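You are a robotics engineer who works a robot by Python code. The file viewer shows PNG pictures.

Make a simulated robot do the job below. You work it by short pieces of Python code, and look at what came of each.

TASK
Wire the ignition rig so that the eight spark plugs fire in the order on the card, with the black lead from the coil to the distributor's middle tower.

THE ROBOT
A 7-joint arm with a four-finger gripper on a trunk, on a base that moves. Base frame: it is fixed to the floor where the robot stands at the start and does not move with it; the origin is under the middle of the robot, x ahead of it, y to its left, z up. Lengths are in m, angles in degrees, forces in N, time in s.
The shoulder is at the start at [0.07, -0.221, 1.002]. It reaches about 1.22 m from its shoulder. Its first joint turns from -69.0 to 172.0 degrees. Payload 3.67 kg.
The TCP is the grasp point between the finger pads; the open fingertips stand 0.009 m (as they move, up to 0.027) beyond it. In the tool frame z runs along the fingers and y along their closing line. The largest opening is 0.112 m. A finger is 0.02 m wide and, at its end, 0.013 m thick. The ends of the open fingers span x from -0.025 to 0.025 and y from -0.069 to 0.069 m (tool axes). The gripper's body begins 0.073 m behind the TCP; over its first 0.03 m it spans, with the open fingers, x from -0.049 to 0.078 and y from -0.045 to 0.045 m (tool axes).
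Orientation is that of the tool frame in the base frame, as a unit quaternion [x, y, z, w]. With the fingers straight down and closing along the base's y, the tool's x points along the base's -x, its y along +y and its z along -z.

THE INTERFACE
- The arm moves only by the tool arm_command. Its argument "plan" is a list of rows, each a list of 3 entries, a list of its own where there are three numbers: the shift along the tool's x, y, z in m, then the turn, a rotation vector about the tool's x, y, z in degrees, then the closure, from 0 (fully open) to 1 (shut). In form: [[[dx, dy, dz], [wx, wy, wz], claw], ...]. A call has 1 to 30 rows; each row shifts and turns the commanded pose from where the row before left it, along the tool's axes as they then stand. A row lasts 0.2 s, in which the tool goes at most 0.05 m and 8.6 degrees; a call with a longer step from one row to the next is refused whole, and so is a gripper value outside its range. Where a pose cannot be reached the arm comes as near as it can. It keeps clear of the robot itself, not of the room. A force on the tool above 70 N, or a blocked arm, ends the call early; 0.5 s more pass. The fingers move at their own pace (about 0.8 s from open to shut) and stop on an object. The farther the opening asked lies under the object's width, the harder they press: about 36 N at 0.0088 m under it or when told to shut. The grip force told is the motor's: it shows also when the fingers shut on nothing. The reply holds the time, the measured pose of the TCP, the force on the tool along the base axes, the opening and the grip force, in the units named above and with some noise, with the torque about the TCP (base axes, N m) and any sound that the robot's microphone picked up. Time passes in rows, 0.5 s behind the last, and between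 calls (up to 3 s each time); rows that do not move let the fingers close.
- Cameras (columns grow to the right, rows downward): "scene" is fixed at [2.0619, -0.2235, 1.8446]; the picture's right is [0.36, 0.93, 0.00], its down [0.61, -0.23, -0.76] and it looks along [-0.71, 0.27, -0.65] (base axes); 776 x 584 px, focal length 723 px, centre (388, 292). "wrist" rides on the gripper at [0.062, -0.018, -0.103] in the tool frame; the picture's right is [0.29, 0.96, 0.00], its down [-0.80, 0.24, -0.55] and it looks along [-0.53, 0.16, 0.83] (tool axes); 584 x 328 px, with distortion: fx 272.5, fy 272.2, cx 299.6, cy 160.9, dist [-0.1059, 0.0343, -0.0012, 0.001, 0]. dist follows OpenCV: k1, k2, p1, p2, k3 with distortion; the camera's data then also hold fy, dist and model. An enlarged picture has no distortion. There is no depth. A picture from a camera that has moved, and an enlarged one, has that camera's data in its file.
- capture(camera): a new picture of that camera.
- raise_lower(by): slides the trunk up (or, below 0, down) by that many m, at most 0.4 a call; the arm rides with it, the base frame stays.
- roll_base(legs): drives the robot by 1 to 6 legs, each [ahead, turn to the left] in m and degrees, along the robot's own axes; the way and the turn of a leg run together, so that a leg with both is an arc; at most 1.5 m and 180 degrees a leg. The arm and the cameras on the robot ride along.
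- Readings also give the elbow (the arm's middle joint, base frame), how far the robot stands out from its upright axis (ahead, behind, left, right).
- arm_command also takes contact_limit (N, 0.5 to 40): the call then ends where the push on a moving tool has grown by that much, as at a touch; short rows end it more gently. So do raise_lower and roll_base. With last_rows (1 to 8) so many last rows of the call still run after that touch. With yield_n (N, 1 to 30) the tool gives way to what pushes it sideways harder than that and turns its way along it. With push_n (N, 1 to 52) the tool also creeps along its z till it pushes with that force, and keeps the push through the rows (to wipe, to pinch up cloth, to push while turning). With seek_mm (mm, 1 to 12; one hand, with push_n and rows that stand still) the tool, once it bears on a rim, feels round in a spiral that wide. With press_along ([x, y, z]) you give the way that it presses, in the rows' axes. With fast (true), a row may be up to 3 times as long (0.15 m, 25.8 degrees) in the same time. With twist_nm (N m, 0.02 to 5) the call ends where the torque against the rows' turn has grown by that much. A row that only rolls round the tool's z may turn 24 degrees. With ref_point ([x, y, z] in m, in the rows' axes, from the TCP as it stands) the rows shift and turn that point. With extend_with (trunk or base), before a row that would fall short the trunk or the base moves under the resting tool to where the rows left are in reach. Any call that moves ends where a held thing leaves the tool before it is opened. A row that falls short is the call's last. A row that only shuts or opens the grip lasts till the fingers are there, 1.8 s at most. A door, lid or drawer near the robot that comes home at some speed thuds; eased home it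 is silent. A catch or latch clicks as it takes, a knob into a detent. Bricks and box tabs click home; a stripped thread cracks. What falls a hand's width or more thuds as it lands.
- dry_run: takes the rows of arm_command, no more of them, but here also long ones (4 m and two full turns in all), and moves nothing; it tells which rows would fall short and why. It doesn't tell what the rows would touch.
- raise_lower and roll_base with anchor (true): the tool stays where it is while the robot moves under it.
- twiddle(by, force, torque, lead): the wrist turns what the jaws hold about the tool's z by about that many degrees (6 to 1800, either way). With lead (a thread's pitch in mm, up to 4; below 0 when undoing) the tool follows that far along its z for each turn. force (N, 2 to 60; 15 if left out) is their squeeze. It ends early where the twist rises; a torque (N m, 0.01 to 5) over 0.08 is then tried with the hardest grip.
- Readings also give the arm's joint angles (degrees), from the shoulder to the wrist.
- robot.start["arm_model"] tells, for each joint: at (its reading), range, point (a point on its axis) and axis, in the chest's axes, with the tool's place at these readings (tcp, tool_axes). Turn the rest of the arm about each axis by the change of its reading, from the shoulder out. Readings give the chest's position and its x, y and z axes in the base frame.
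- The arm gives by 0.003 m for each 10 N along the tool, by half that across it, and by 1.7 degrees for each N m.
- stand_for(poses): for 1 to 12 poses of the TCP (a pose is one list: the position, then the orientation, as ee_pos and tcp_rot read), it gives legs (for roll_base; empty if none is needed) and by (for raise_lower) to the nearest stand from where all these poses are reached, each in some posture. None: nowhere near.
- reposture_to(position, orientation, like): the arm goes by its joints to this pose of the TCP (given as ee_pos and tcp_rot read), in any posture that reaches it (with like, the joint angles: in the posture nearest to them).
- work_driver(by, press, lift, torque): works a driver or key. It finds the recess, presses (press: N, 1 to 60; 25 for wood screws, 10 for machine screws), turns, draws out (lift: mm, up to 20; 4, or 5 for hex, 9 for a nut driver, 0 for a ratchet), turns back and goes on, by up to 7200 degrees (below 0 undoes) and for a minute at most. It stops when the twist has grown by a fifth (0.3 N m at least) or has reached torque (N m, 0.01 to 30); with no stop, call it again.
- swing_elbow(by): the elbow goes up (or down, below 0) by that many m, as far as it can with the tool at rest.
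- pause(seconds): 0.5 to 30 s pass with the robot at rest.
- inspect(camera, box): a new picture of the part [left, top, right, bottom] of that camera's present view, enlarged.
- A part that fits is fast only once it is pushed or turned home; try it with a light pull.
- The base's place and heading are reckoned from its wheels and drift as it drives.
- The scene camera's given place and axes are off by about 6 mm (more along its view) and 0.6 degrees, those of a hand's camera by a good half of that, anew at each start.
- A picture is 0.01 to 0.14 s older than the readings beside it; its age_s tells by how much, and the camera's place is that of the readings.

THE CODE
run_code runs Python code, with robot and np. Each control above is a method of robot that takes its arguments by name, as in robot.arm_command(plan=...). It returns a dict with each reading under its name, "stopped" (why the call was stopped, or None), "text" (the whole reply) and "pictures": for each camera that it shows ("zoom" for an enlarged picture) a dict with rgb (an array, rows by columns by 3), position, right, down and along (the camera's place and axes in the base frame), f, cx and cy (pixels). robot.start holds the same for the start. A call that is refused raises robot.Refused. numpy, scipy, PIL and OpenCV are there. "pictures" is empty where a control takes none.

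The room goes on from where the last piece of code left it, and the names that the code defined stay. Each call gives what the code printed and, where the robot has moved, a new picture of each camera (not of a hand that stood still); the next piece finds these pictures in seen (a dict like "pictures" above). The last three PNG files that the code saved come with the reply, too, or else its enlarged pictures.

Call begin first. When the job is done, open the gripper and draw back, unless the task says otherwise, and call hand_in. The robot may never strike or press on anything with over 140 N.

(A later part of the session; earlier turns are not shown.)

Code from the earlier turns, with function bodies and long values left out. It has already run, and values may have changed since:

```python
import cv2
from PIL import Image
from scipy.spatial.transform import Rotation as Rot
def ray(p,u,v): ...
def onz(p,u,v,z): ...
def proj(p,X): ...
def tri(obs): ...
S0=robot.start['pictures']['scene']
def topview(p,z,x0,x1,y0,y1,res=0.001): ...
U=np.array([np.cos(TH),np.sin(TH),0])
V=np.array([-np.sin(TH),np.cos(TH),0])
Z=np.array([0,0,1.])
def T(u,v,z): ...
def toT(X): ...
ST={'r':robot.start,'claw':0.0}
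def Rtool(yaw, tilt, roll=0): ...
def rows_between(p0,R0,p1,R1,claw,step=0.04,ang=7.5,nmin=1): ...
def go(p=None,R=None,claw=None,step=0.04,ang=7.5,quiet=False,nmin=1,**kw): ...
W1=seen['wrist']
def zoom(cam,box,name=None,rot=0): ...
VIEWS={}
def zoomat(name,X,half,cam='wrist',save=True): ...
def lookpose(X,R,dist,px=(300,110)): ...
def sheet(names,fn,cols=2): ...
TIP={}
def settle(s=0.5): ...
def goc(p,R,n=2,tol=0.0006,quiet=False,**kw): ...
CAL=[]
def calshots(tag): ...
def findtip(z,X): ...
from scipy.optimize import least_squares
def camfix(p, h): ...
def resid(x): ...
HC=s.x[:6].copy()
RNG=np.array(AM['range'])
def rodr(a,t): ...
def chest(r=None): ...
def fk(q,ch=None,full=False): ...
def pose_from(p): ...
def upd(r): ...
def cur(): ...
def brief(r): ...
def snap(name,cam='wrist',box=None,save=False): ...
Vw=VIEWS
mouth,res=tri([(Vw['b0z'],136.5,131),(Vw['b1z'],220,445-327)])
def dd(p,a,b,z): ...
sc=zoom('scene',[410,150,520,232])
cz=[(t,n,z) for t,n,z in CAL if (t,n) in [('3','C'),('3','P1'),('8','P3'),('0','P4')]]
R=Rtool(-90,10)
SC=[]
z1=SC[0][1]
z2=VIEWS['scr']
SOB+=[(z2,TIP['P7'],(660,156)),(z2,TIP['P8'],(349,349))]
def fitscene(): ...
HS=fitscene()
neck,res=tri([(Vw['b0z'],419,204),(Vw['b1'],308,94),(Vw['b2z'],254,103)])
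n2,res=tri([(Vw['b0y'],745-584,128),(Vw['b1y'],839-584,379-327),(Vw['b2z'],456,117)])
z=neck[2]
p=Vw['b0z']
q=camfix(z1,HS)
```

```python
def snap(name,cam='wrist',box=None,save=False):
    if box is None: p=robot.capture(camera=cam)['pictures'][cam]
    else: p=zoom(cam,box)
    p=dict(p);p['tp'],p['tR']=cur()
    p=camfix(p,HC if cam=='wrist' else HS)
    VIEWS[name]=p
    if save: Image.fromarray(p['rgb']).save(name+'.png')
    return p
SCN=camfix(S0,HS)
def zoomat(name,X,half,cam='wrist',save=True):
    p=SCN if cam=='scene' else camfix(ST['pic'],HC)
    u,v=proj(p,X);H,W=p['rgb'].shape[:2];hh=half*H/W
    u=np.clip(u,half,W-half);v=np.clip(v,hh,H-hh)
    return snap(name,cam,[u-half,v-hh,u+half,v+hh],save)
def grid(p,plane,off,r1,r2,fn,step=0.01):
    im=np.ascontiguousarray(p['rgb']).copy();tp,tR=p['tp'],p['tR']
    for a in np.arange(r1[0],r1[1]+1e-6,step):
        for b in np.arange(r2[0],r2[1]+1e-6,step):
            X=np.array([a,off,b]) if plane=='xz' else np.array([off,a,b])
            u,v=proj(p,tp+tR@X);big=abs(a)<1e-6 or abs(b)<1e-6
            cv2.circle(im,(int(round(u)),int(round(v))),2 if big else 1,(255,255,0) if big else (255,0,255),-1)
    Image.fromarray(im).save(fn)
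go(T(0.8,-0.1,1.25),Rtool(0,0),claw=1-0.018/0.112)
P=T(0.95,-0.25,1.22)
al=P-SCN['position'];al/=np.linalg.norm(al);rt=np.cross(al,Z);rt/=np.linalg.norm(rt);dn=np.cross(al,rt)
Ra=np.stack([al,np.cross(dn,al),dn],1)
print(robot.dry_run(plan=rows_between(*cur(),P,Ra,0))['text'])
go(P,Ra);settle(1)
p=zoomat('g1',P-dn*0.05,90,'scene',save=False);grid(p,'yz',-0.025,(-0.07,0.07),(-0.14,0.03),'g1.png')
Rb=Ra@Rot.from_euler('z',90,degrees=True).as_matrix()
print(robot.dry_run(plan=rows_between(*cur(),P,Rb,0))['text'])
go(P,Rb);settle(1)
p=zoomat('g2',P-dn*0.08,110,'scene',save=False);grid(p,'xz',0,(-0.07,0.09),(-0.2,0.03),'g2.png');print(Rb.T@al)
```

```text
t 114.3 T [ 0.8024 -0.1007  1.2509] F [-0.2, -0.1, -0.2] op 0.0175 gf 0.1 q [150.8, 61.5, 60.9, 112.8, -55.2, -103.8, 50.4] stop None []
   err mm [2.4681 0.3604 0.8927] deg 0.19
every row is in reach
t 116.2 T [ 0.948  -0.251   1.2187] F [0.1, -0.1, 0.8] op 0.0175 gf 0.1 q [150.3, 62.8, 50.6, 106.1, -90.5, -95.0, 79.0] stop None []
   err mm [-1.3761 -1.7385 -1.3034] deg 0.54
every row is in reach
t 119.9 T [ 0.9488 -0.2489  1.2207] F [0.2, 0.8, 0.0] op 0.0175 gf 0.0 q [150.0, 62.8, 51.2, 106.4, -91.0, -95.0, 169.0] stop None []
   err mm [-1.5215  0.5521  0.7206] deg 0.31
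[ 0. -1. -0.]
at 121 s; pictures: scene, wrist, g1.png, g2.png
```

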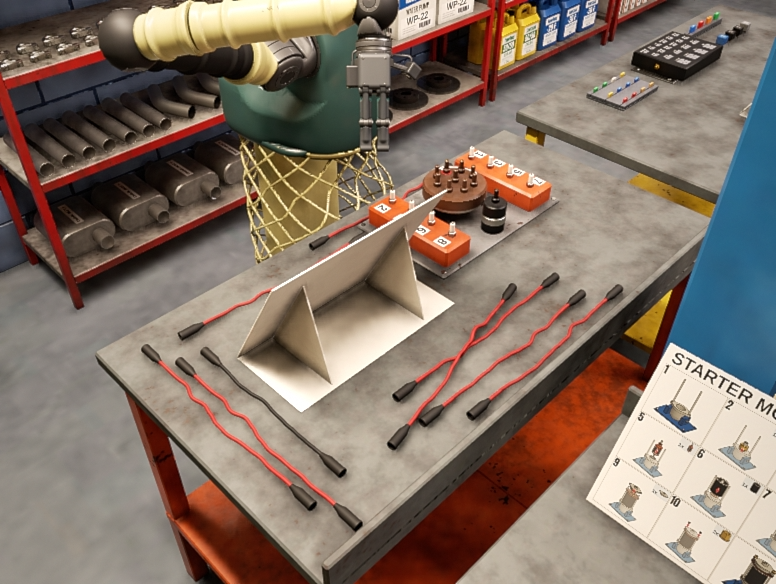

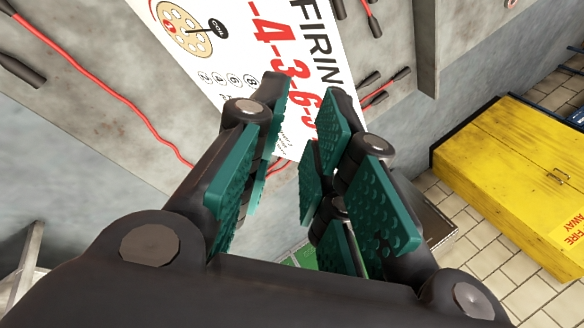

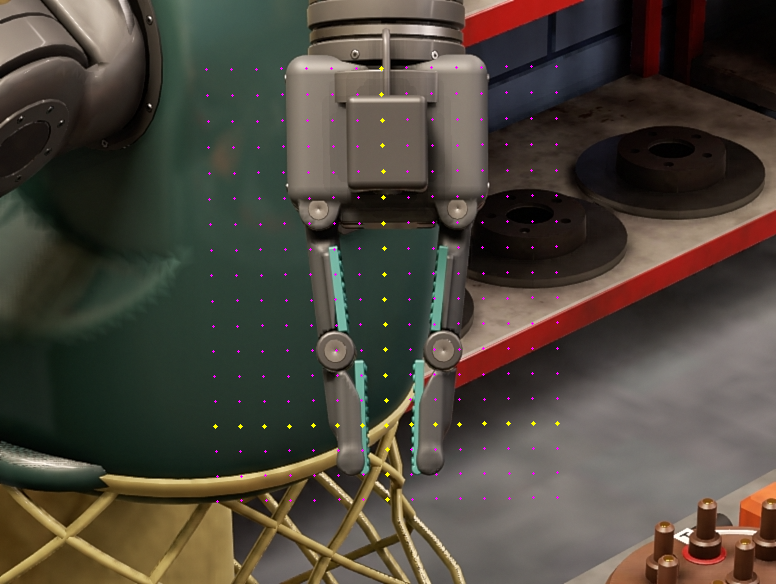

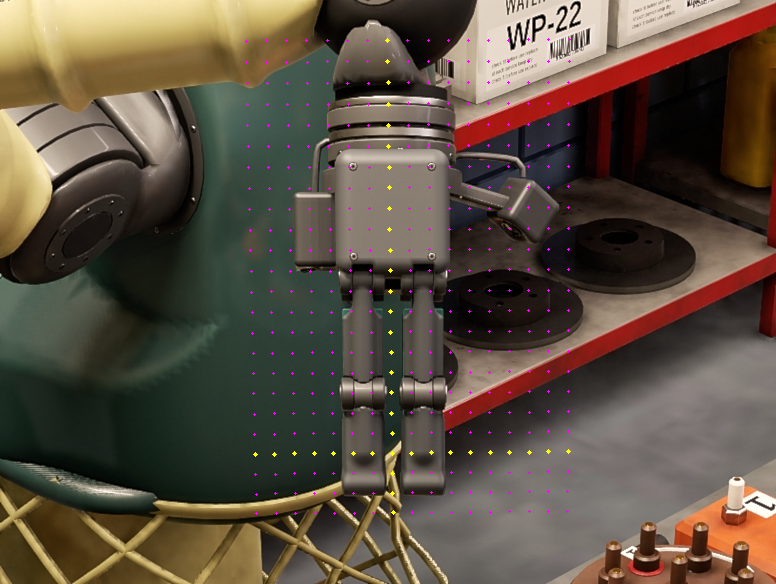

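```python
def ik(p,R,q0,ch=None,it=60,pull=None):
    q=np.array(q0,float);ch=ch or chest()
    for i in range(it):
        tp,tR,ps,ax=fk(q,ch,True)
        e=np.r_[p-tp,Rot.from_matrix(R@tR.T).as_rotvec()*0.3]
        if np.linalg.norm(e)<1e-4: return q,True
        J=np.vstack([np.cross(ax,tp-ps).T,ax.T*0.3])
        dq=J.T@np.linalg.solve(J@J.T+1e-4*np.eye(6),e)
        dq*=min(1,0.35/np.abs(dq).max())
        q=np.clip(q+np.degrees(dq),RNG[:,0],RNG[:,1])
    return q,False
def margin(q): return float(np.min(np.minimum(q-RNG[:,0],RNG[:,1]-q)))
rng=np.random.default_rng(0)
def iks(p,R,ch=None,n=25):
    out=[]
    for k in range(n):
        q0=np.array([rng.uniform(70,165),rng.uniform(0,90),rng.uniform(-10,90),rng.uniform(50,130),rng.uniform(-120,120),rng.uniform(-100,100),rng.uniform(-160,160)])
        q,ok=ik(p,R,q0,ch,40)
        if ok: out.append(q)
    return out
# tool pose from boot pose. mouth: position, m: unit vector out of the mouth, d: unit vector from the gripper's side across the boot
def grasp(mouth,m,d,alpha=30,hc=0.025,c=0.007,cam=1):
    a=np.radians(alpha);z=m*np.cos(a)+d*np.sin(a);x=(m*np.sin(a)-d*np.cos(a))*cam;R=np.stack([x,np.cross(z,x),z],1)
    corner=mouth-m*hc+d*c
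    return corner-R@np.array([-0.025*cam,0,0.020]),R
def hd(a): return U*np.cos(np.radians(a))+V*np.sin(np.radians(a))
print(robot.dry_run(plan=[[[0,0,-0.01],[0,0,0],0.8]]))
cp,cR=chest()
for h in (1.1,1.25,1.38):
    ch=(np.r_[cp[:2],h],cR);print('h',h)
    for i in range(1,9):
        n=f'T{i}';d=TIP['C']-TIP[n];d[2]=0;d/=np.linalg.norm(d);s=''
        for cam in (1,-1):
            p,R=grasp(TIP[n]-Z*0.02,-Z,d,cam=cam);L=[q for q in iks(p,R,ch,14) if q[5]<0]
            s+=' | '+(str(max(L,key=margin).round())+' m%.0f'%max(map(margin,L)) if L else 'none')
        print(n,s)
```

```text
{'stopped': None, 'text': 'every row is in reach', 'every row is in reach': '', 'pictures': {}}
h 1.1
T1  | [157.   9.  33. 140. -90. -42. 129.] m4 | none
T2  | [145.   6.  40. 123. -64. -65. 150.] m21 | [147.   4.  38. 123. -62. -62. -31.] m21
T3  | [144.  -5.  26. 105. -32. -70. 161.] m11 | [129.  15.  49. 105. -55. -88.   0.] m27
T4  | [ 132.   14.   34.   95.  -31.  -83. -161.] m11 | [132.  15.  36.  95. -32. -83.  20.] m32
T5  | [ 136.   23.   26.   99.  -17.  -72. -133.] m34 | [130.  32.  38.  99. -28. -76.  57.] m39
T6  | [138.  47.  35. 114. -33. -56. -81.] m30 | [118.  58.  63. 114. -50. -68. 114.] m30
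T7  | [154.  49.  21. 133. -56. -30. -20.] m11 | [153.  51.  23. 133. -58. -31. 161.] m11
T8  | none | none
h 1.25
T1  | [ 126.   19.   40.  139. -116.  -65.  145.] m5 | [ 116.   28.   50.  139. -118.  -77.  -41.] m5
T2  | [139. -13.  26. 122. -65. -42. 157.] m10 | [124.   9.  43. 122. -84. -70. -14.] m22
T3  | [136. -23.  11. 104. -15. -51. 149.] m0 | [129.  -2.  28. 104. -45. -63.  -7.] m21
T4  | [ 108.   26.   55.   95.  -56.  -87. -145.] m27 | [117.  18.  40.  95. -44. -77.  27.] m38
T5  | [ 120.   29.   35.   99.  -32.  -65. -126.] m45 | [124.  23.  26.  99. -23. -61.  47.] m45
T6  | [ 136.   18.    4.  114.   18.  -38. -133.] m30 | [134.  28.  13. 114.  -5. -36.  66.] m30
T7  | [141.  31.   8. 132.  13.  -2. -93.] m12 | [141.  32.   8. 132.  -8.  -2. 107.] m12
T8  | none | none
h 1.38
T1  | [  82.   37.   66.  134. -139.  -93.  129.] m10 | [ 115.    9.   31.  134. -131.  -61.  -20.] m10
T2  | [  76.   27.   79.  117. -119. -109.  162.] m6 | [115.   1.  35. 117. -92. -62.  -6.] m24
T3  | [121. -18.  13. 100. -30. -47. 164.] m5 | [116.  -4.  26. 100. -52. -58.  -1.] m19
T4  | [  90.   28.   66.   91.  -71.  -89. -142.] m26 | [104.  19.  43.  91. -54. -74.  30.] m41
T5  | [  91.   40.   65.   94.  -61.  -74. -112.] m41 | [110.  26.  32.  94. -33. -57.  50.] m49
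T6  | [ 120.   28.   15.  109.   -4.  -28. -120.] m35 | [122.  16.   4. 109.  28. -31.  34.] m35
T7  | [ 108.   57.   38.  127. -112.  -25.   11.] m17 | [125.  24.   5. 127. 123. -14. -26.] m17
T8  | [  64.   60.   85.  138. -147.  -69.   68.] m6 | [ 104.   46.   38.  138. -153.  -54.  -83.] m6
at 121 s; pictures: scene, wrist
```

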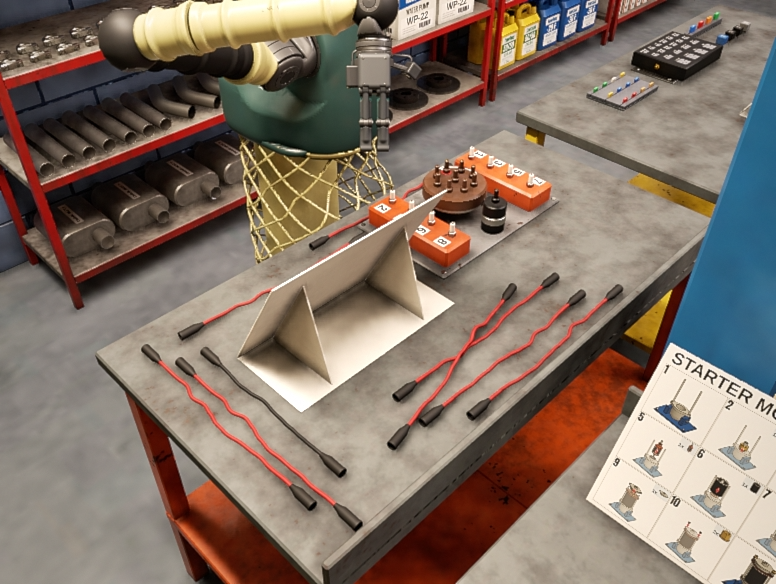

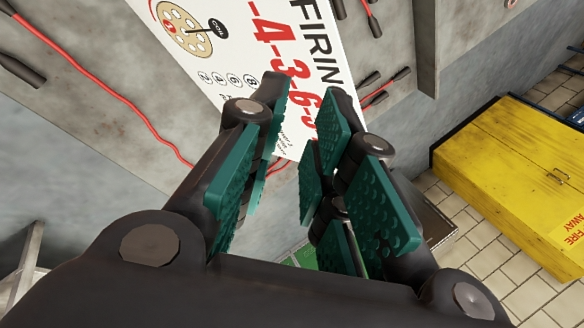

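```python
from scipy.ndimage import map_coordinates, gaussian_filter
ZT=0.843;ZB=0.852
PROF=np.array([(0,0.0095),(0.003,0.0095),(0.006,0.0091),(0.0363,0.0091),(0.0547,0.00425)])
def projf(p,X):
    if p.get('dist') is not None: return np.atleast_2d(proj(p,X))
    X=np.atleast_2d(X)-p['position'];d=X@p['along']
    return np.stack([p['cx']+p['f']*(X@p['right'])/d,p['cy']+p['f']*(X@p['down'])/d],1)
def contour(p,mo,m,smax=0.055):
    # 3D silhouette points of a boot and their outward image normals, with station s
    pts=[];nr=[];ss=[]
    for s in np.arange(0.0015,smax-0.001,0.0015):
        c=mo-m*s;v=c-p['position'];e=np.cross(v,m);e/=np.linalg.norm(e);r=np.interp(s,*PROF.T)
        for sg in (1,-1): pts.append(c+sg*e*r);nr.append(sg*e);ss.append(s)
    v=mo-p['position'];v/=np.linalg.norm(v);e=np.cross(v,m);e/=np.linalg.norm(e);w=np.cross(m,e)
    mp=m-v*(m@v);mp/=np.linalg.norm(mp)
    if w@mp<0: w=-w
    k=abs(w@mp)
    for t in np.radians(np.linspace(15,165,16)):
        pts.append(mo+0.0095*(e*np.cos(t)+w*np.sin(t)));n=e*np.cos(t)*k+mp*np.sin(t);nr.append(n/np.linalg.norm(n));ss.append(0)
    pts=np.array(pts);nr=np.array(nr);uv=projf(p,pts);n2=projf(p,pts+nr*0.001)-uv;sc=np.linalg.norm(n2,axis=1)
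    return pts,uv,n2/sc[:,None],np.array(ss),np.median(sc)
def frame_of(m):
    a=np.cross(m,Z if abs(m[2])<0.9 else U);a/=np.linalg.norm(a);return a,np.cross(m,a)
def fitboot(views,mo,m,prior,smax=0.055,sched=(5,4,3,2,1.5,1,1),show=None):
    G=[gaussian_filter(np.log(p['rgb'].astype(float).max(2)+25),1.0) for p in views]
    mo=np.array(mo,float);m=np.array(m,float)/np.linalg.norm(m)
    for w in sched:
        obs=[]
        for p,g in zip(views,G):
            pts,uv,n,ss,sc=contour(p,mo,m,smax)
            t=np.arange(-w*sc,w*sc+.01,0.5);P=uv[:,None]+n[:,None]*t[None,:,None]
            f=lambda o:map_coordinates(g,[P[...,1]+n[:,None,1]*o,P[...,0]+n[:,None,0]*o],order=1,mode='nearest')
            ins=f(-3);gr=(f(1.5)-f(-1.5))*(ins<np.log(25+115))*np.exp(-0.5*(t/(w*sc*1.2))**2)
            k=gr.argmax(1);st=gr[np.arange(len(k)),k];ok=st>0.07
            obs.append((p,pts[ok]-mo,(uv+n*t[k][:,None])[ok],n[ok],np.minimum(st[ok]/0.3,1),sc))
        a,b=frame_of(m)
        def res(x):
            Rm=Rot.from_rotvec((a*x[3]+b*x[4])*0.03).as_matrix();o=[]
            for p,L,e,n,wt,sc in obs:
                if len(L): o.append(((projf(p,mo+x[:3]*0.001+L@Rm.T)-e)*n).sum(1)/sc*wt)
            return np.concatenate(o+[prior(mo+x[:3]*0.001,Rm@m)])
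        s=least_squares(res,np.zeros(5),loss='cauchy',f_scale=max(0.25,w/4))
        mo=mo+s.x[:3]*0.001;m=Rot.from_rotvec((a*s.x[3]+b*s.x[4])*0.03).apply(m)
    q=float(np.median(np.abs(s.fun)))
    ims=[]
    for p,o in zip(views,obs):
        im=np.clip(255*(p['rgb']/255.)**0.75,0,255).astype(np.uint8).copy()
        for u,v in contour(p,mo,m)[1]: cv2.circle(im,(int(round(u)),int(round(v))),1,(0,255,0),-1)
        ims.append(im)
    return mo,m,q,ims
def ontable(mo,m): return np.repeat([(mo[2]-ZB)*1000*0.3,m[2]*30*0.3],30)
BOOT={};ims=[]
for n,(a,b) in dict(A1=((144,347),(160,361)),A2=((312,507),(291,486)),B1=((178,360),(197,376)),B2=((358,527),(333,505)),K1=((204,349),(220,364)),K2=((343,474),(318,452)),C1=((180,337),(204,324)),D1=((311,247),(330,237)),
  E1=((396,398),(417,382)),E2=((557,275),(541,286)),F1=((392,446),(410,424)),F2=((514,286),(503,300)),G1=((423,422),(445,405)),G2=((583,291),(567,303)),H1=((470,417),(491,399)),H2=((620,287),(605,298))).items():
    mo=onz(SCN,*a,ZB);nk=onz(SCN,*b,ZB);m=(mo-nk)/np.linalg.norm(mo-nk);c=(mo+nk)/2
    p=zoomat('tmp',c,65,'scene',save=False)
    mo,m,q,im=fitboot([p],c+m*0.0275,m,ontable);BOOT[n]=(mo,m)
    u,v=proj(p,c).astype(int);ims.append(im[0][max(0,v-110):v+110,max(0,u-130):u+130])
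    print(n,toT(mo),'heading %.1f'%np.degrees(np.arctan2(m@V,m@U)),'q %.2f'%q)
sheet(ims,'boots.png',4)
for uv in [(238,357),(302,411),(454,302),(96,355),(505,131),(323,567),(700,232)]: print(uv,toT(onz(SCN,*uv,ZT)))
go(T(0.8,-0.2,1.2),Rtool(0,0))
r=upd(robot.raise_lower(by=0.15));brief(r)
```

```text
A1 [ 0.7401 -0.6797  0.852 ] heading 175.8 q 0.05
A2 [ 1.2432 -0.6812  0.852 ] heading -0.2 q 0.04
B1 [ 0.8177 -0.6526  0.852 ] heading 175.7 q 0.02
B2 [ 1.3208 -0.6548  0.852 ] heading -0.2 q 0.03
K1 [ 0.8286 -0.6025  0.852 ] heading 174.8 q 0.05
K2 [ 1.2308 -0.6057  0.852 ] heading -0.4 q 0.05
C1 [ 0.7604 -0.6136  0.852 ] heading -92.2 q 0.01
D1 [ 0.7213 -0.2352  0.852 ] heading -89.0 q 0.01
E1 [ 1.1789 -0.4263  0.852 ] heading -90.5 q 0.05
E2 [1.1844 0.0725 0.852 ] heading 89.9 q 0.07
F1 [ 1.2491 -0.5095  0.852 ] heading -79.8 q 0.00
F2 [ 1.1389 -0.0222  0.852 ] heading 104.6 q 0.05
G1 [ 1.2562 -0.4341  0.852 ] heading -89.7 q 0.00
G2 [1.258  0.0643 0.852 ] heading 89.8 q 0.04
H1 [ 1.3034 -0.3634  0.852 ] heading -90.7 q 0.01
H2 [1.3049 0.1351 0.852 ] heading 90.2 q 0.04
(238, 357) [ 0.8812 -0.5621  0.843 ]
(302, 411) [ 1.0748 -0.5623  0.843 ]
(454, 302) [ 1.0752 -0.1418  0.843 ]
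(96, 355) [ 0.6787 -0.7546  0.843 ]
(505, 131) [0.6872 0.5363 0.843 ]
(323, 567) [ 1.328 -0.735  0.843]
(700, 232) [1.3279 0.4636 0.843 ]
t 125.1 T [ 0.8024 -0.2005  1.1995] F [0.0, 0.2, -0.2] op 0.0175 gf 0.1 q [150.2, 72.1, 59.1, 113.2, -63.7, -108.2, 42.6] stop None []
   err mm [ 2.3981  0.5064 -0.5031] deg 0.35
t 127.4 T [ 0.8014 -0.2015  1.3486] F [-0.1, -0.7, 0.9] op 0.0175 gf 0.1 q [149.2, 72.5, 60.2, 113.4, -64.1, -108.2, 42.8] stop None []
at 127 s; pictures: scene, wrist, boots.png
```

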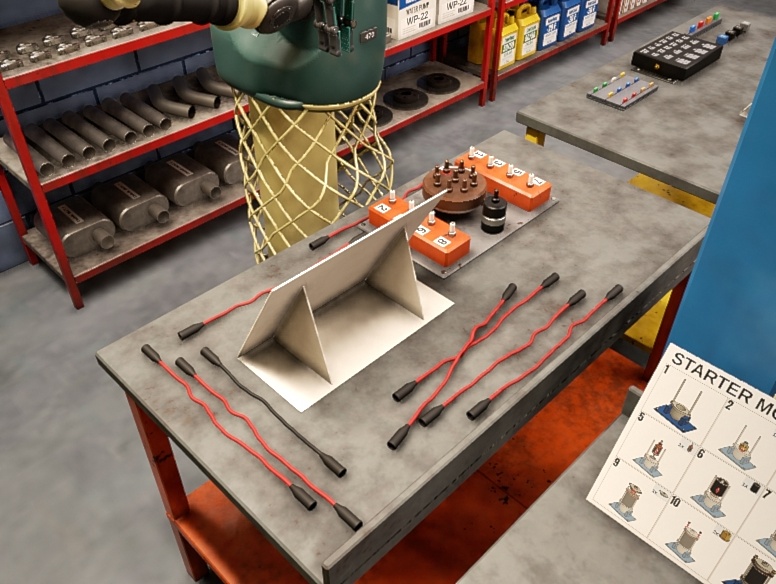

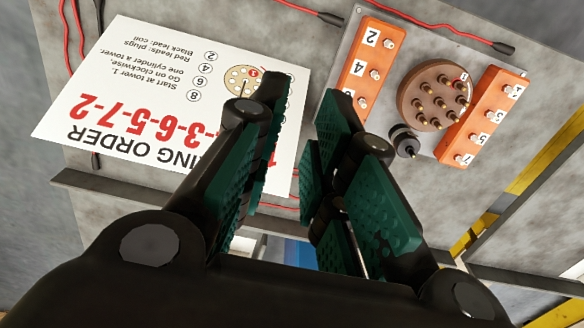

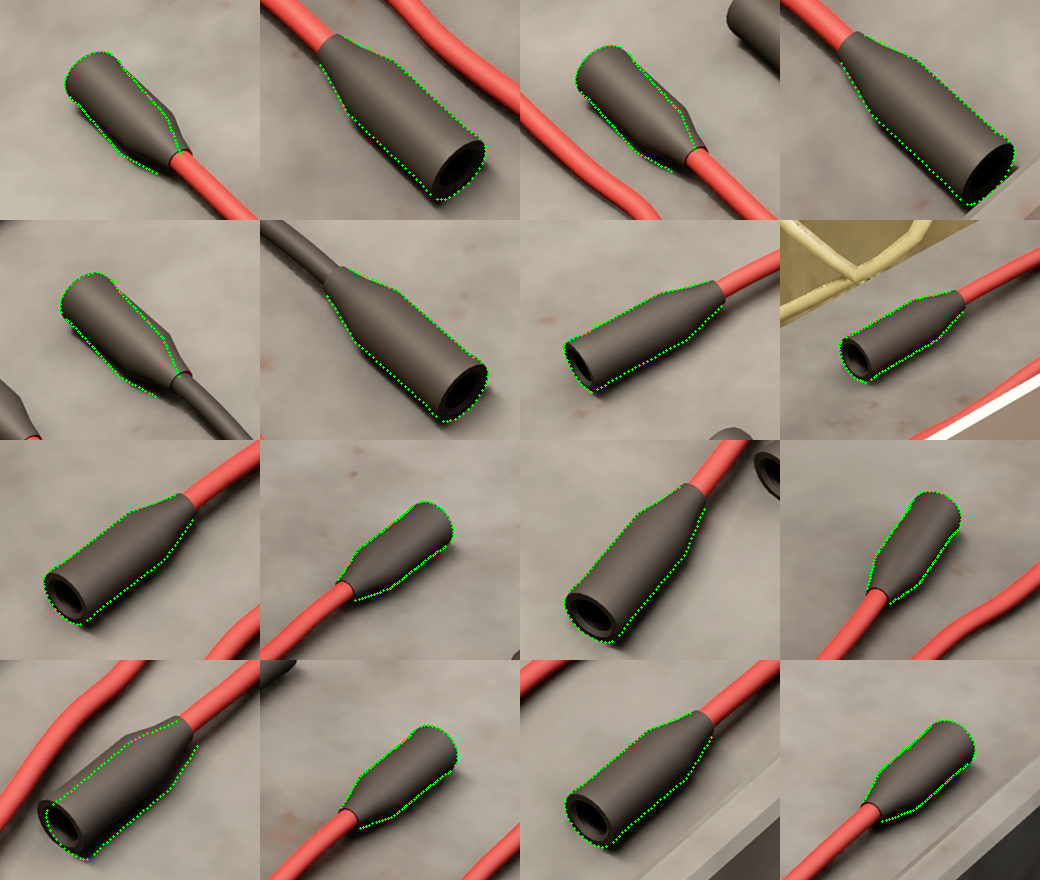

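```python
settle()
p=snap('f','wrist',[230,55,390,145]);im=p['rgb'].copy();tp,tR=cur()
im=np.clip(255*(im/255.)**0.6,0,255).astype(np.uint8)
for zz,col in((0.020,(255,0,0)),(0.027,(255,255,0))):
    for x in (0.025,0.005,-0.005,-0.025):
        for y in (-0.00875,0.00875):
            u,v=proj(p,tp+tR@np.array([x,y,zz]));cv2.circle(im,(int(round(u)),int(round(v))),2,col,-1)
Image.fromarray(cv2.resize(im,None,fx=2,fy=2)).save('f.png')
```

```text
at 128 s; pictures: scene, wrist, f.png
```

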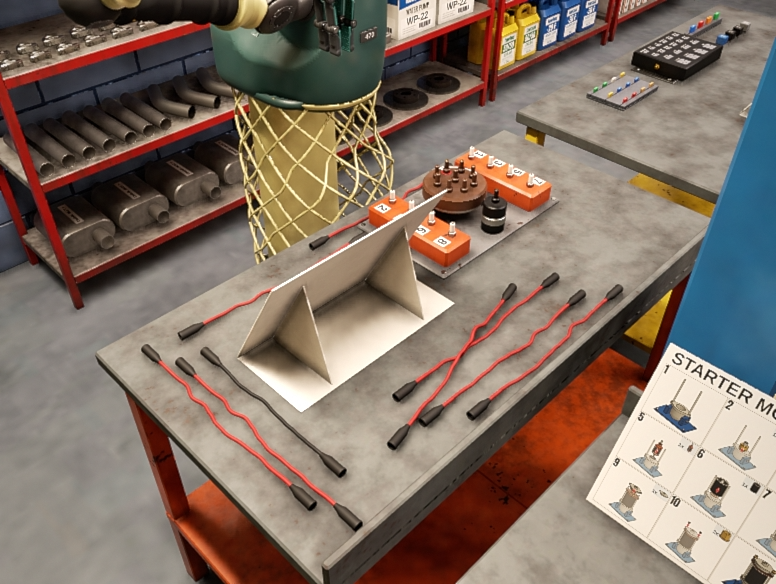

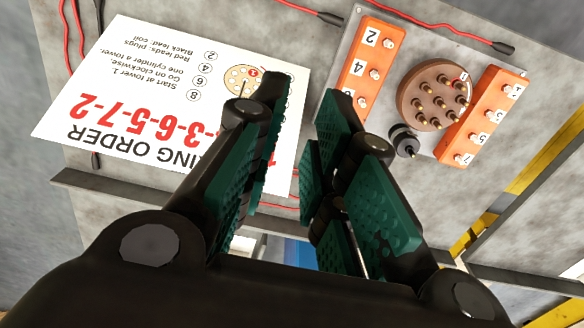

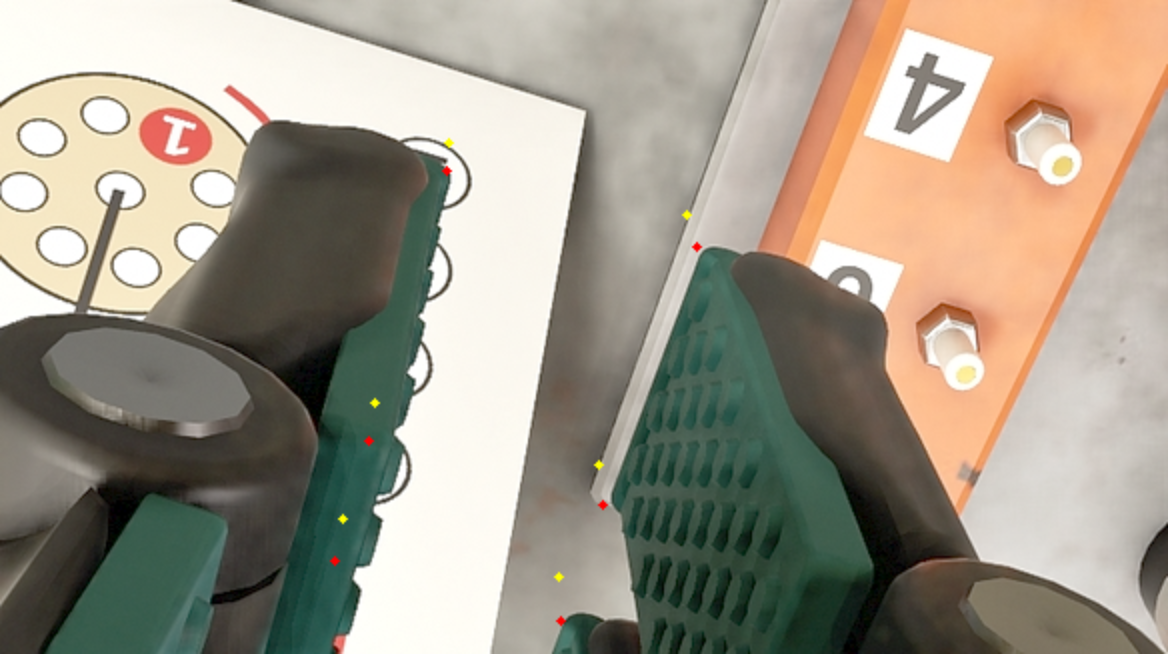

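```python
TIPZ=0.021
def grasp(mouth,m,d,alpha=30,hc=0.025,c=0.007,cam=1):
    a=np.radians(alpha);z=m*np.cos(a)+d*np.sin(a);x=(m*np.sin(a)-d*np.cos(a))*cam;R=np.stack([x,np.cross(z,x),z],1)
    corner=mouth-m*hc+d*c
    return corner-R@np.array([-0.025*cam,0,TIPZ]),R
def boxpts(x,y,z,st=0.008):
    g=[np.linspace(a,b,max(2,int(np.ceil((b-a)/st))+1)) for a,b in (x,y,z)]
    P=np.stack(np.meshgrid(*g,indexing='ij'),-1);m=np.ones(P.shape[:3],bool);m[1:-1,1:-1,1:-1]=False
    return P[m]
def handpts(w):
    P=[];h=w/2
    for sx in (1,-1):
        for sy in (1,-1):
            S=np.array([sx,sy,1])
            for zz in np.arange(TIPZ,-0.04,-0.004):
                th=np.interp(zz,[-0.04,-0.03,-0.02,0.0,0.01,TIPZ],[0.021,0.021,0.018,0.016,0.013,0.013])
                P.append(boxpts((0.005,0.025),(h,h+th),(zz,zz+1e-5),0.004)*S)
            for zz in np.arange(-0.04,-0.08,-0.008):
                yc=np.interp(zz,[-0.085,-0.03],[0.028,h+0.013]);P.append(boxpts((0.005,0.025),(yc-0.009,yc+0.007),(zz,zz+1e-5),0.008)*S)
    F=np.vstack(P)
    B=np.vstack([boxpts((-0.028,0.028),(-0.042,0.042),(-0.19,-0.075),0.014),boxpts((-0.049,-0.028),(-0.017,0.017),(-0.13,-0.088),0.012),boxpts((0.045,0.084),(-0.042,0.005),(-0.137,-0.098),0.012)])
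    return F,B
def sdbox(P,lo,hi):
    q=np.maximum(np.array(lo)-P,P-np.array(hi));return np.linalg.norm(np.maximum(q,0),axis=1)+np.minimum(q.max(1),0)
def sdcyl(P,c,r,z0,z1):
    q=np.stack([np.hypot(P[:,0]-c[0],P[:,1]-c[1])-r,np.maximum(z0-P[:,2],P[:,2]-z1)],1);return np.linalg.norm(np.maximum(q,0),axis=1)+np.minimum(q.max(1),0)
DONE=set()
def env(X,skip=()):
    P=toT(X);o={}
    o['table']=sdbox(P,(0.68,-0.755,0.3),(1.35,0.54,ZT))
    o['rim']=sdbox(P,(1.322,-0.755,0.3),(1.36,0.54,ZT+0.045))
    o['card']=np.maximum(sdbox(P,(0.878,-0.565,ZT),(1.078,-0.139,1.115)),(0.878-P[:,0])*0.862+(P[:,2]-ZT)*0.507)
    o['plate']=sdbox(P,(0.735,-0.112,ZT),(1.017,0.342,ZT+0.008))
    o['bankR']=sdbox(P,(0.752,-0.087,ZT),(1.0,-0.004,0.907));o['bankL']=sdbox(P,(0.752,0.233,ZT),(1.0,0.316,0.907))
    o['cap']=sdcyl(P,toT(TIP['C']),0.074,ZT,0.931);o['coilbody']=sdcyl(P,toT(TIP['coil']),0.028,ZT,0.931)
    for n,X in TIP.items():
        if n in skip: continue
        c=toT(X);d=np.minimum(sdcyl(P,c,0.0055,c[2]-0.03,c[2]),sdcyl(P,c,0.0098,c[2]-0.033,c[2]-0.022))
        if n in DONE: d=np.minimum(d,np.minimum(sdcyl(P,c,0.0095,c[2]-0.03,c[2]+0.02),sdcyl(P,c,0.005,c[2]-0.03,c[2]+0.045)))
        o[n]=d
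    return o
def worst(o,rad=0):
    k=min(o,key=lambda k:(o[k]-rad).min());return round(float((o[k]-rad).min()),4),k
HP={}
def clear(p,R,w=0.03,skip=()):
    if w not in HP: HP[w]=handpts(w)
    F,B=HP[w];return worst(env(p+F@R.T,skip)),worst(env(p+B@R.T,skip))
def armclear(q,ch=None):
    tp,tR,ps,ax=fk(q,ch,True);t=np.linspace(0,1,14)[:,None]
    P=np.vstack([ps[1]+(ps[3]-ps[1])*t,ps[3]+(ps[5]-ps[3])*t]);rad=np.r_[np.full(14,0.07),np.linspace(0.07,0.045,14)]
    return worst(env(P),rad)
def simpath(wps,q=None,start=None,w=0.03,skip=(),ch=None,verbose=True):
    q=np.array(ST['r']['joint angles'] if q is None else q,float);p0,R0=start or cur();ok=True;out=[]
    for p1,R1 in wps:
        rv=Rot.from_matrix(R0.T@R1).as_rotvec();n=int(max(1,np.linalg.norm(p1-p0)/0.03,np.degrees(np.linalg.norm(rv))/8));W=[]
        for i in range(1,n+1):
            p=p0+(p1-p0)*i/n;R=R0@Rot.from_rotvec(rv*i/n).as_matrix();q,o=ik(p,R,q,ch);ok&=o
            W.append(clear(p,R,w,skip)+(armclear(q,ch),))
        res=[min(x[k] for x in W) for k in range(3)];out.append(res)
        if verbose: print(' ->',toT(p1),'ok' if ok else 'FAIL',q.round(),res)
        p0,R0=p1,R1
    return ok,q,out
def dry(wps,start=None):
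    p0,R0=start or cur();rows=[]
    for p1,R1 in wps: rows+=rows_between(p0,R0,p1,R1,ST['claw'],0.3,45);p0,R0=p1,R1
    t=robot.dry_run(plan=rows)['text'];print(t);return 'every row' in t
mo,m=BOOT['C1'];pg,Rg=grasp(mo,m,-Z,30)
wps=[(T(0.75,-0.45,1.2),Rtool(-90,20)),(pg+Z*0.1-m*0.02,Rg),(pg,Rg)]
simpath(wps);dry(wps)
```

```text
-> [ 0.75 -0.45  1.2 ] FAIL [ 121.   96.   80.  116. -104. -115.  105.] [(0.2529, 'card'), (0.286, 'card'), (0.3519, 'card')]
 -> [ 0.7624 -0.563   0.9771] FAIL [  50.   93.  108.  114. -149. -101.  -59.] [(0.102, 'table'), (0.1355, 'card'), (0.165, 'card')]
 -> [ 0.7616 -0.583   0.8771] FAIL [  46.   89.  103.  107. -153.  -94.  -52.] [(0.002, 'table'), (0.0356, 'table'), (0.0998, 'table')]
would fall short: row 2, 3, 4, 5, 6, 7 (row 2: joint 1, 6 at its end (1 is at the shoulder); short by 0.026 m and 8.0 degrees; another posture of the arm reaches the last pose; with extend_with the robot looks for a place from which the rows are in reach)
at 128 s; pictures: scene, wrist
```

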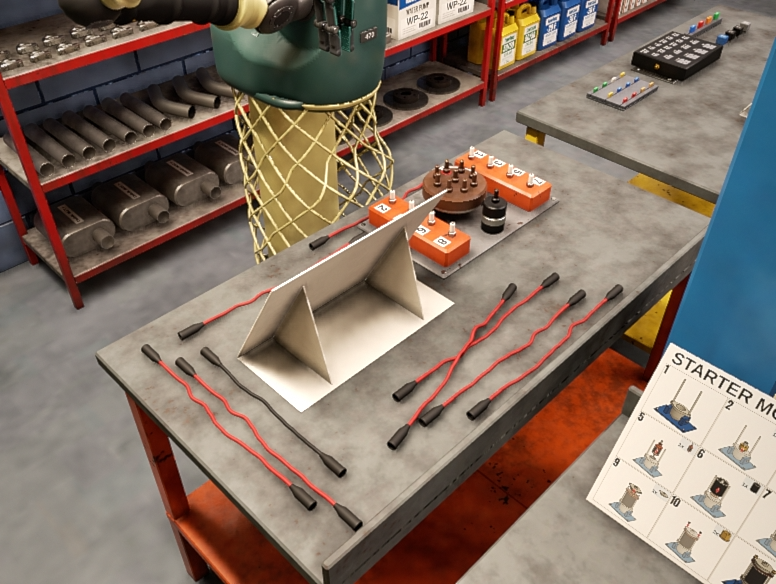

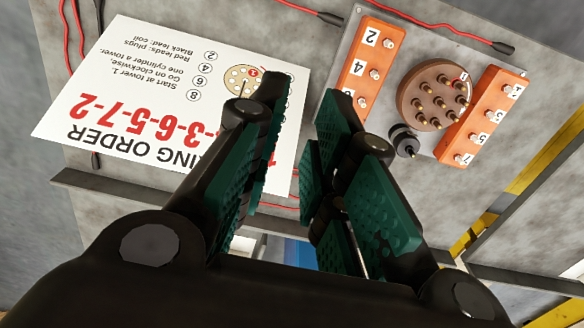

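```python
def postures(p,R,ch=None,n=40,show=6):
    L=[]
    for q in iks(p,R,ch,n):
        if all(np.abs(q-x).max()>18 for x in L): L.append(q)
    L.sort(key=lambda q:-margin(q))
    for q in L[:show]: print('   ',q.round(),'m%.0f'%margin(q),'elbow',toT(fk(q,ch,True)[2][3]).round(2),armclear(q,ch))
    return L
L=postures(pg,Rg)
wps=[(T(0.75,-0.35,1.15),Rtool(45,0)),(T(0.75,-0.45,1.1),Rtool(90,-20)),(pg+Z*0.1-m*0.02,Rg),(pg,Rg)]
simpath(wps);dry(wps)
```

```text
[ 114.   20.  -34.  107. -121.  -36.    7.] m37 elbow [ 0.78 -0.18  1.42] (0.0998, 'table')
    [ 132.   55.  -14.  107. -131.  -70.  -22.] m33 elbow [ 0.57 -0.42  1.43] (0.0998, 'table')
    [  97.    1.  -52.  107.   39.   14. -131.] m24 elbow [ 0.84 -0.02  1.29] (0.0998, 'table')
    [135.  86.  10. 107.  30.  92. 132.] m23 elbow [ 0.39 -0.52  1.26] (0.0998, 'table')
    [101.  89.  47. 107.  28.  94. 129.] m21 elbow [ 0.38 -0.52  1.24] (0.0998, 'table')
    [  96.    1.  -52.  107. -144.  -14.   52.] m20 elbow [ 0.84 -0.02  1.28] (0.0998, 'table')
 -> [ 0.75 -0.35  1.15] ok [ 144.   98.   55.  120.  -86. -109.  -18.] [(0.223, 'card'), (0.2613, 'card'), (0.3333, 'card')]
 -> [ 0.75 -0.45  1.1 ] ok [ 138.  101.   54.  119. -111. -111.  -74.] [(0.2022, 'card'), (0.2353, 'card'), (0.3012, 'card')]
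 -> [ 0.7624 -0.563   0.9771] ok [ 123.   95.   40.  114. -154. -103.  -64.] [(0.102, 'table'), (0.1355, 'card'), (0.1723, 'card')]
 -> [ 0.7616 -0.583   0.8771] ok [ 117.   88.   31.  107. -152.  -93.  -51.] [(0.002, 'table'), (0.0356, 'table'), (0.0998, 'table')]
every row is in reach
at 128 s; pictures: scene, wrist
```

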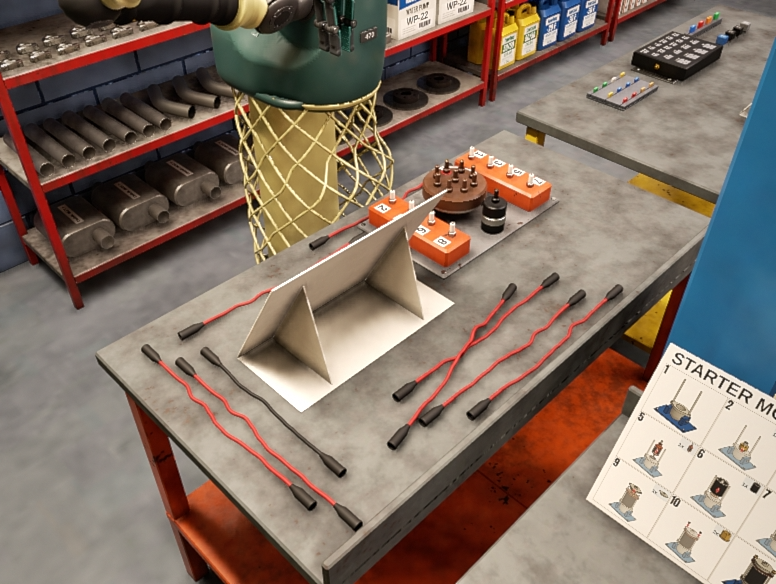

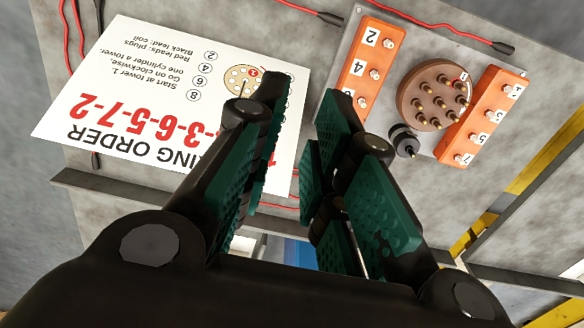

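```python
def path(wps,step=0.035,ang=6,claw=None,quiet=False,**kw):
    if claw is not None: ST['claw']=claw
    p0,R0=cur();rows=[]
    for p1,R1 in wps: rows+=rows_between(p0,R0,p1,R1,ST['claw'],step,ang);p0,R0=p1,R1
    while rows:
        r=upd(robot.arm_command(plan=rows[:30],**kw));rows=rows[30:]
        if r['stopped'] or 'short' in r['text']: print(r['text']);break
    p1,R1=cur()
    if not quiet: brief(r);print('   err mm',(p1-p0)*1000,'deg',round(np.degrees(Rot.from_matrix(R0.T@R1).magnitude()),2),'elbow',toT(r['elbow']))
    return r
def cl(w): return 1-w/0.112
path([(T(0.75,-0.35,1.15),Rtool(45,0))],claw=cl(0.045))
r=upd(robot.swing_elbow(by=0.25));print(r['text'])
wps=[(T(0.75,-0.45,1.1),Rtool(90,-20)),(pg+Z*0.06+m*0.03,Rg)]
if simpath(wps)[0] and dry(wps): path(wps)
settle(1)
p=zoomat('w',mo-m*0.027,90)
```

```text
t 130.0 T [ 0.746  -0.3513  1.1507] F [0.6, 0.2, 0.3] op 0.0444 gf 0.1 q [145.3, 98.1, 54.4, 120.0, -85.9, -110.4, -18.0] stop None []
   err mm [-3.1329 -2.8951  0.7343] deg 0.39 elbow [ 0.3288 -0.5157  1.2035]
t: 135.3
ee_pos: [0.8232, -0.0125, 1.1505]
tcp_rot: [-0.568, 0.823, 0.001, 0.0]
ft_force: [0.5, -0.4, -0.1]
wrist_torque: [0.05, 0.0, 0.01]
opening: 0.0444
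grip_force: 0.1
joint angles: [110.2, 97.2, 83.8, 120.4, -85.1, -103.2, -19.1]
elbow: [0.4952, -0.3499, 1.2603]
out of reach, approached as far as the arm can: row 1
trunk travel left (down, up): [-0.701, 0.139]
robot x, y, heading: [0.1251, 0.2982, 26.0]
stands out: [0.543, 0.28, 0.3, 0.821]
chest position: [0.128, 0.2995, 1.2758]
chest axes: [[0.8968, 0.4424, -0.0001], [-0.4424, 0.8968, 0.0008], [0.0005, -0.0006, 1.0]]
 -> [ 0.75 -0.45  1.1 ] ok [ 105.   99.   81.  119. -108. -103.  -71.] [(0.2022, 'card'), (0.2353, 'card'), (0.3012, 'card')]
 -> [ 0.7604 -0.6129  0.9372] ok [  89.   92.   64.  106. -153.  -93.  -58.] [(0.062, 'table'), (0.0957, 'table'), (0.1538, 'card')]
every row is in reach
t 139.8 T [ 0.7624 -0.612   0.9405] F [0.4, 0.0, 0.4] op 0.0444 gf 0.1 q [91.3, 92.9, 64.2, 109.0, -153.2, -96.1, -59.4] stop None []
   err mm [1.4547 1.6458 3.3035] deg 0.48 elbow [ 0.3431 -0.5203  1.2491]
at 141 s; pictures: scene, wrist, w.png
```

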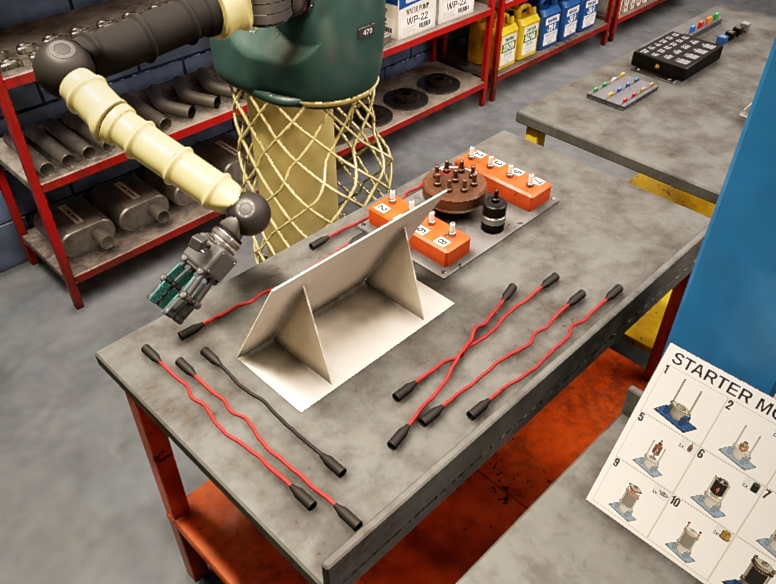

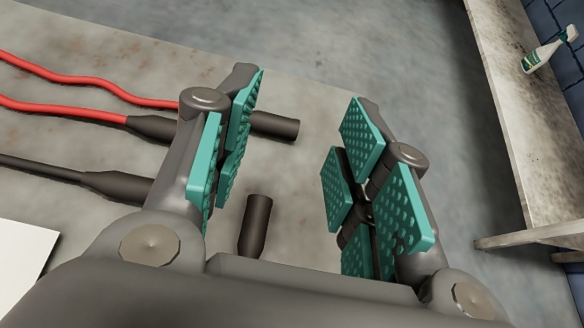

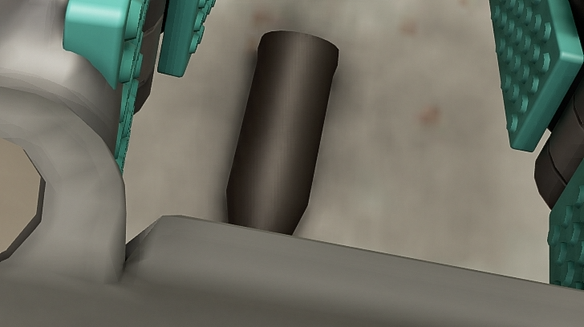

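```python
def fitboot(views,mo,m,prior,smax=0.055,sched=(5,4,3,2,1.5,1,1),smin=0):
    G=[gaussian_filter(np.log(p['rgb'].astype(float)+25),(0.7,0.7,0)) for p in views]
    mo=np.array(mo,float);m=np.array(m,float)/np.linalg.norm(m)
    sm=smax if isinstance(smax,(list,tuple)) else [smax]*len(views)
    for w in sched:
        obs=[]
        for p,g,sx in zip(views,G,sm):
            pts,uv,n,ss,sc=contour(p,mo,m,sx)
            t=np.arange(-w*sc,w*sc+.01,0.25);P=uv[:,None]+n[:,None]*t[None,:,None]
            f=lambda o:np.stack([map_coordinates(g[...,c],[P[...,1]+n[:,None,1]*o,P[...,0]+n[:,None,0]*o],order=1,mode='nearest') for c in range(3)],-1)
            ins=f(-2.5);okin=(ins.max(-1)<np.log(25+150))&(np.ptp(ins,axis=-1)<0.3)
            a1=f(1.2)-f(-1.2);a2=f(4.5)-f(2.1);gr=(a1.max(-1)-0.7*np.clip(a2.max(-1),0,None))*okin*np.exp(-0.5*(t/(w*sc*1.2))**2)
            k=gr.argmax(1);st=gr[np.arange(len(k)),k];H,W=g.shape[:2]
            ok=(st>0.05)&(uv[:,0]>3)&(uv[:,1]>3)&(uv[:,0]<W-4)&(uv[:,1]<H-4)&(ss>=smin)
            obs.append((p,pts[ok]-mo,(uv+n*t[k][:,None])[ok],n[ok],np.minimum(st[ok]/0.25,1),sc))
        a,b=frame_of(m)
        def res(x,pr=True):
            Rm=Rot.from_rotvec((a*x[3]+b*x[4])*0.03).as_matrix();o=[]
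            for p,L,e,n,wt,sc in obs:
                if len(L): o.append(((projf(p,mo+x[:3]*0.001+L@Rm.T)-e)*n).sum(1)/sc*wt)
            return np.concatenate(o+[prior(mo+x[:3]*0.001,Rm@m) if pr else [],x*0.02 if pr else []])
        s=least_squares(res,np.zeros(5),loss='cauchy',f_scale=max(0.3,w/4))
        rr=res(s.x,False)
        mo=mo+s.x[:3]*0.001;m=Rot.from_rotvec((a*s.x[3]+b*s.x[4])*0.03).apply(m)
    q=(round(float(np.median(np.abs(rr))),2),round(float(np.median(rr)),2),len(rr))
    ims=[]
    for p,o in zip(views,obs):
        im=np.clip(255*(p['rgb']/255.)**0.75,0,255).astype(np.uint8).copy();uv=contour(p,mo,m)[1]
        for u,v in uv[::1]: cv2.circle(im,(int(round(u)),int(round(v))),1,(0,255,0),-1)
        if im.shape[0]>330:
            u,v=uv.mean(0);u=int(np.clip(u-292,0,im.shape[1]-584));v=int(np.clip(v-164,0,im.shape[0]-328));im=im[v:v+328,u:u+584]
        ims.append(im)
    return mo,m,q,ims
w1=VIEWS['w']
path([(pg+Z*0.045-m*0.03,Rg)]);settle(1)
w2=zoomat('w2',mo-m*0.027,70,save=False);s2=zoomat('s2',mo-m*0.027,65,'scene',save=False)
none=lambda mo,m:np.zeros(1)
for vs,pr in (([w2],ontable),([w1],ontable),([s2],ontable),([w1,w2],none),([w1,w2,s2],none)):
    a,b,q,ims=fitboot(vs,mo,m,pr,sched=(8,6,4,3,2,1.5,1,1));print(toT(a),toT(b),q)
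sheet(ims,'fit.png')
```

```text
t 142.4 T [ 0.7643 -0.5576  0.9147] F [0.7, -0.4, 0.0] op 0.0444 gf 0.1 q [91.0, 89.8, 61.1, 111.4, -151.6, -99.0, -53.0] stop None []
   err mm [ 3.2672 -3.5825 -7.4383] deg 0.31 elbow [ 0.3662 -0.517   1.2425]
[ 0.767  -0.6122  0.8521] [-0.0306 -0.9995 -0.0007] (0.09, -0.05, 84)
[ 0.7662 -0.6133  0.8521] [-0.0253 -0.9997 -0.001 ] (0.09, -0.09, 72)
[ 0.7603 -0.6136  0.852 ] [-0.0393 -0.9992  0.0013] (0.09, 0.03, 65)
[ 0.7663 -0.6151  0.8493] [-0.0244 -0.995   0.0968] (0.24, -0.04, 156)
[ 0.7662 -0.6131  0.8499] [-0.0374 -0.989  -0.143 ] (0.3, 0.02, 209)
at 143 s; pictures: scene, wrist, fit.png
```

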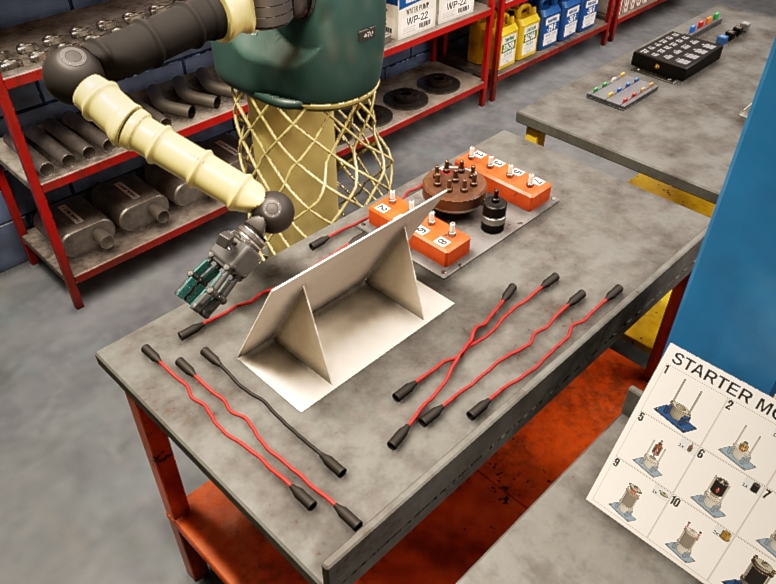

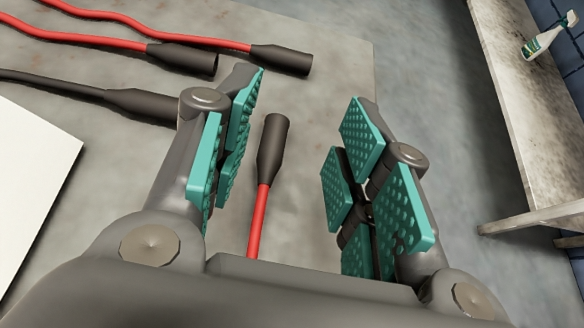

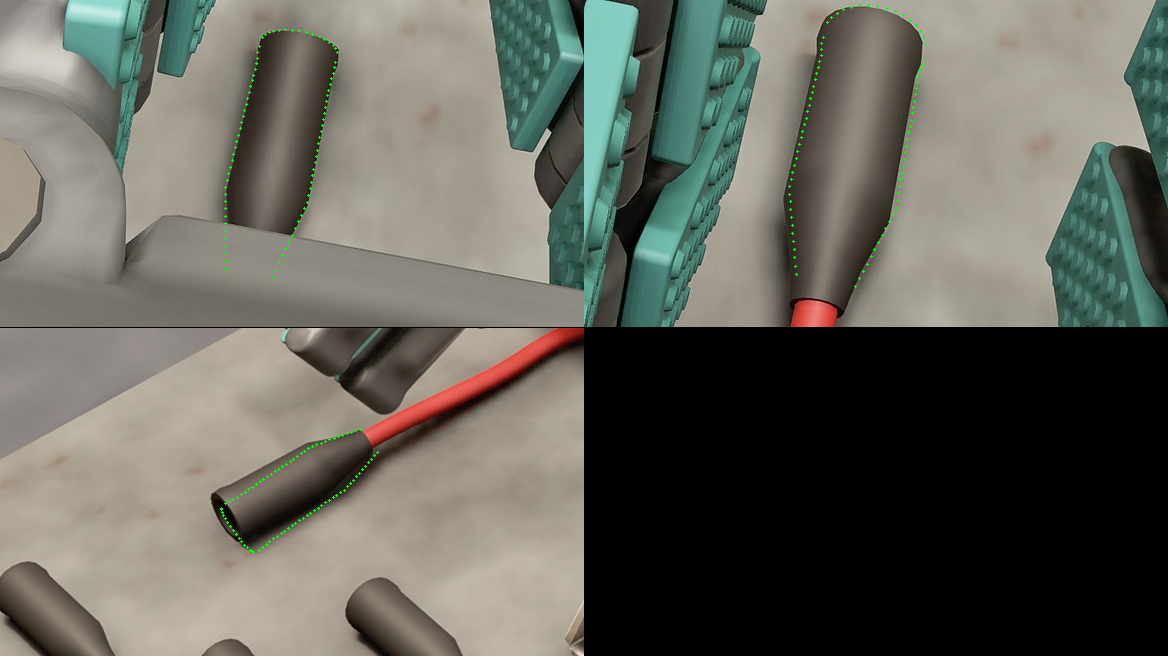

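```python
print('settled err',(cur()[0]-(pg+Z*0.045-m*0.03))*1000,ST['r']['text'])
mo,m,q,ims=fitboot([w2],mo,m,ontable);m[2]=0;m/=np.linalg.norm(m);mo[2]=ZB;BOOT['C1']=(mo,m)
sa,sb,_,_=fitboot([s2],mo-U*0.006,m,ontable);z=zoom('scene',[130,280,260,378]);SOB+=[(z,mo,proj(camfix(z,HS),sa))]*4
HS=fitscene();SCN=camfix(S0,HS)
pg,Rg=grasp(mo,m,-Z,30)
tg=pg+Z*0.03
for i in range(3):
    go(tg,Rg,quiet=True,step=0.01);e0=(cur()[0]-tg)*1000;settle(1);print(e0,(cur()[0]-tg)*1000,ST['r']['joint angles'],ST['r']['chest position'])
```

```text
settled err [ 1.1409 -1.2489 -4.9905] t: 143.4
ee_pos: [0.9223, -0.192, 0.916]
tcp_rot: [0.716, -0.486, 0.417, 0.28]
ft_force: [0.4, 0.0, 0.2]
mean force: [-0.03, -0.09, 0.05]
wrist_torque: [0.02, 0.04, 0.0]
opening: 0.0444
grip_force: 0.1
joint angles: [91.2, 90.0, 61.3, 111.9, -151.7, -99.6, -53.1]
elbow: [0.5465, -0.3205, 1.2425]
trunk travel left (down, up): [-0.706, 0.134]
robot x, y, heading: [0.1251, 0.2982, 26.0]
stands out: [0.566, 0.28, 0.3, 0.83]
chest position: [0.1318, 0.2945, 1.2578]
chest axes: [[0.8968, 0.4424, -0.0002], [-0.4424, 0.8968, 0.0047], [0.0022, -0.0042, 1.0]]
[-7.6609 -2.0785 -4.9955] [ 0.1424  0.1482 -0.2635] 1.6179107395560237 0.5085940838123169
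[0.3164 0.1633 2.2751] [0.2683 2.4292 4.3808] [91.5, 90.1, 60.8, 108.9, -151.9, -96.4, -55.0] [0.1307, 0.2933, 1.2584]
[ 0.3276 -3.6495 -3.2349] [ 0.3573 -2.8611 -1.6635] [91.3, 90.3, 60.5, 108.9, -152.5, -95.7, -55.0] [0.1328, 0.2904, 1.2583]
[ 0.7396 -0.6121 -2.3487] [ 0.9435 -1.0198 -2.7014] [91.3, 90.3, 60.3, 108.7, -152.4, -95.2, -54.6] [0.1319, 0.2932, 1.2592]
at 151 s; pictures: scene, wrist, 419_zoom.png
```

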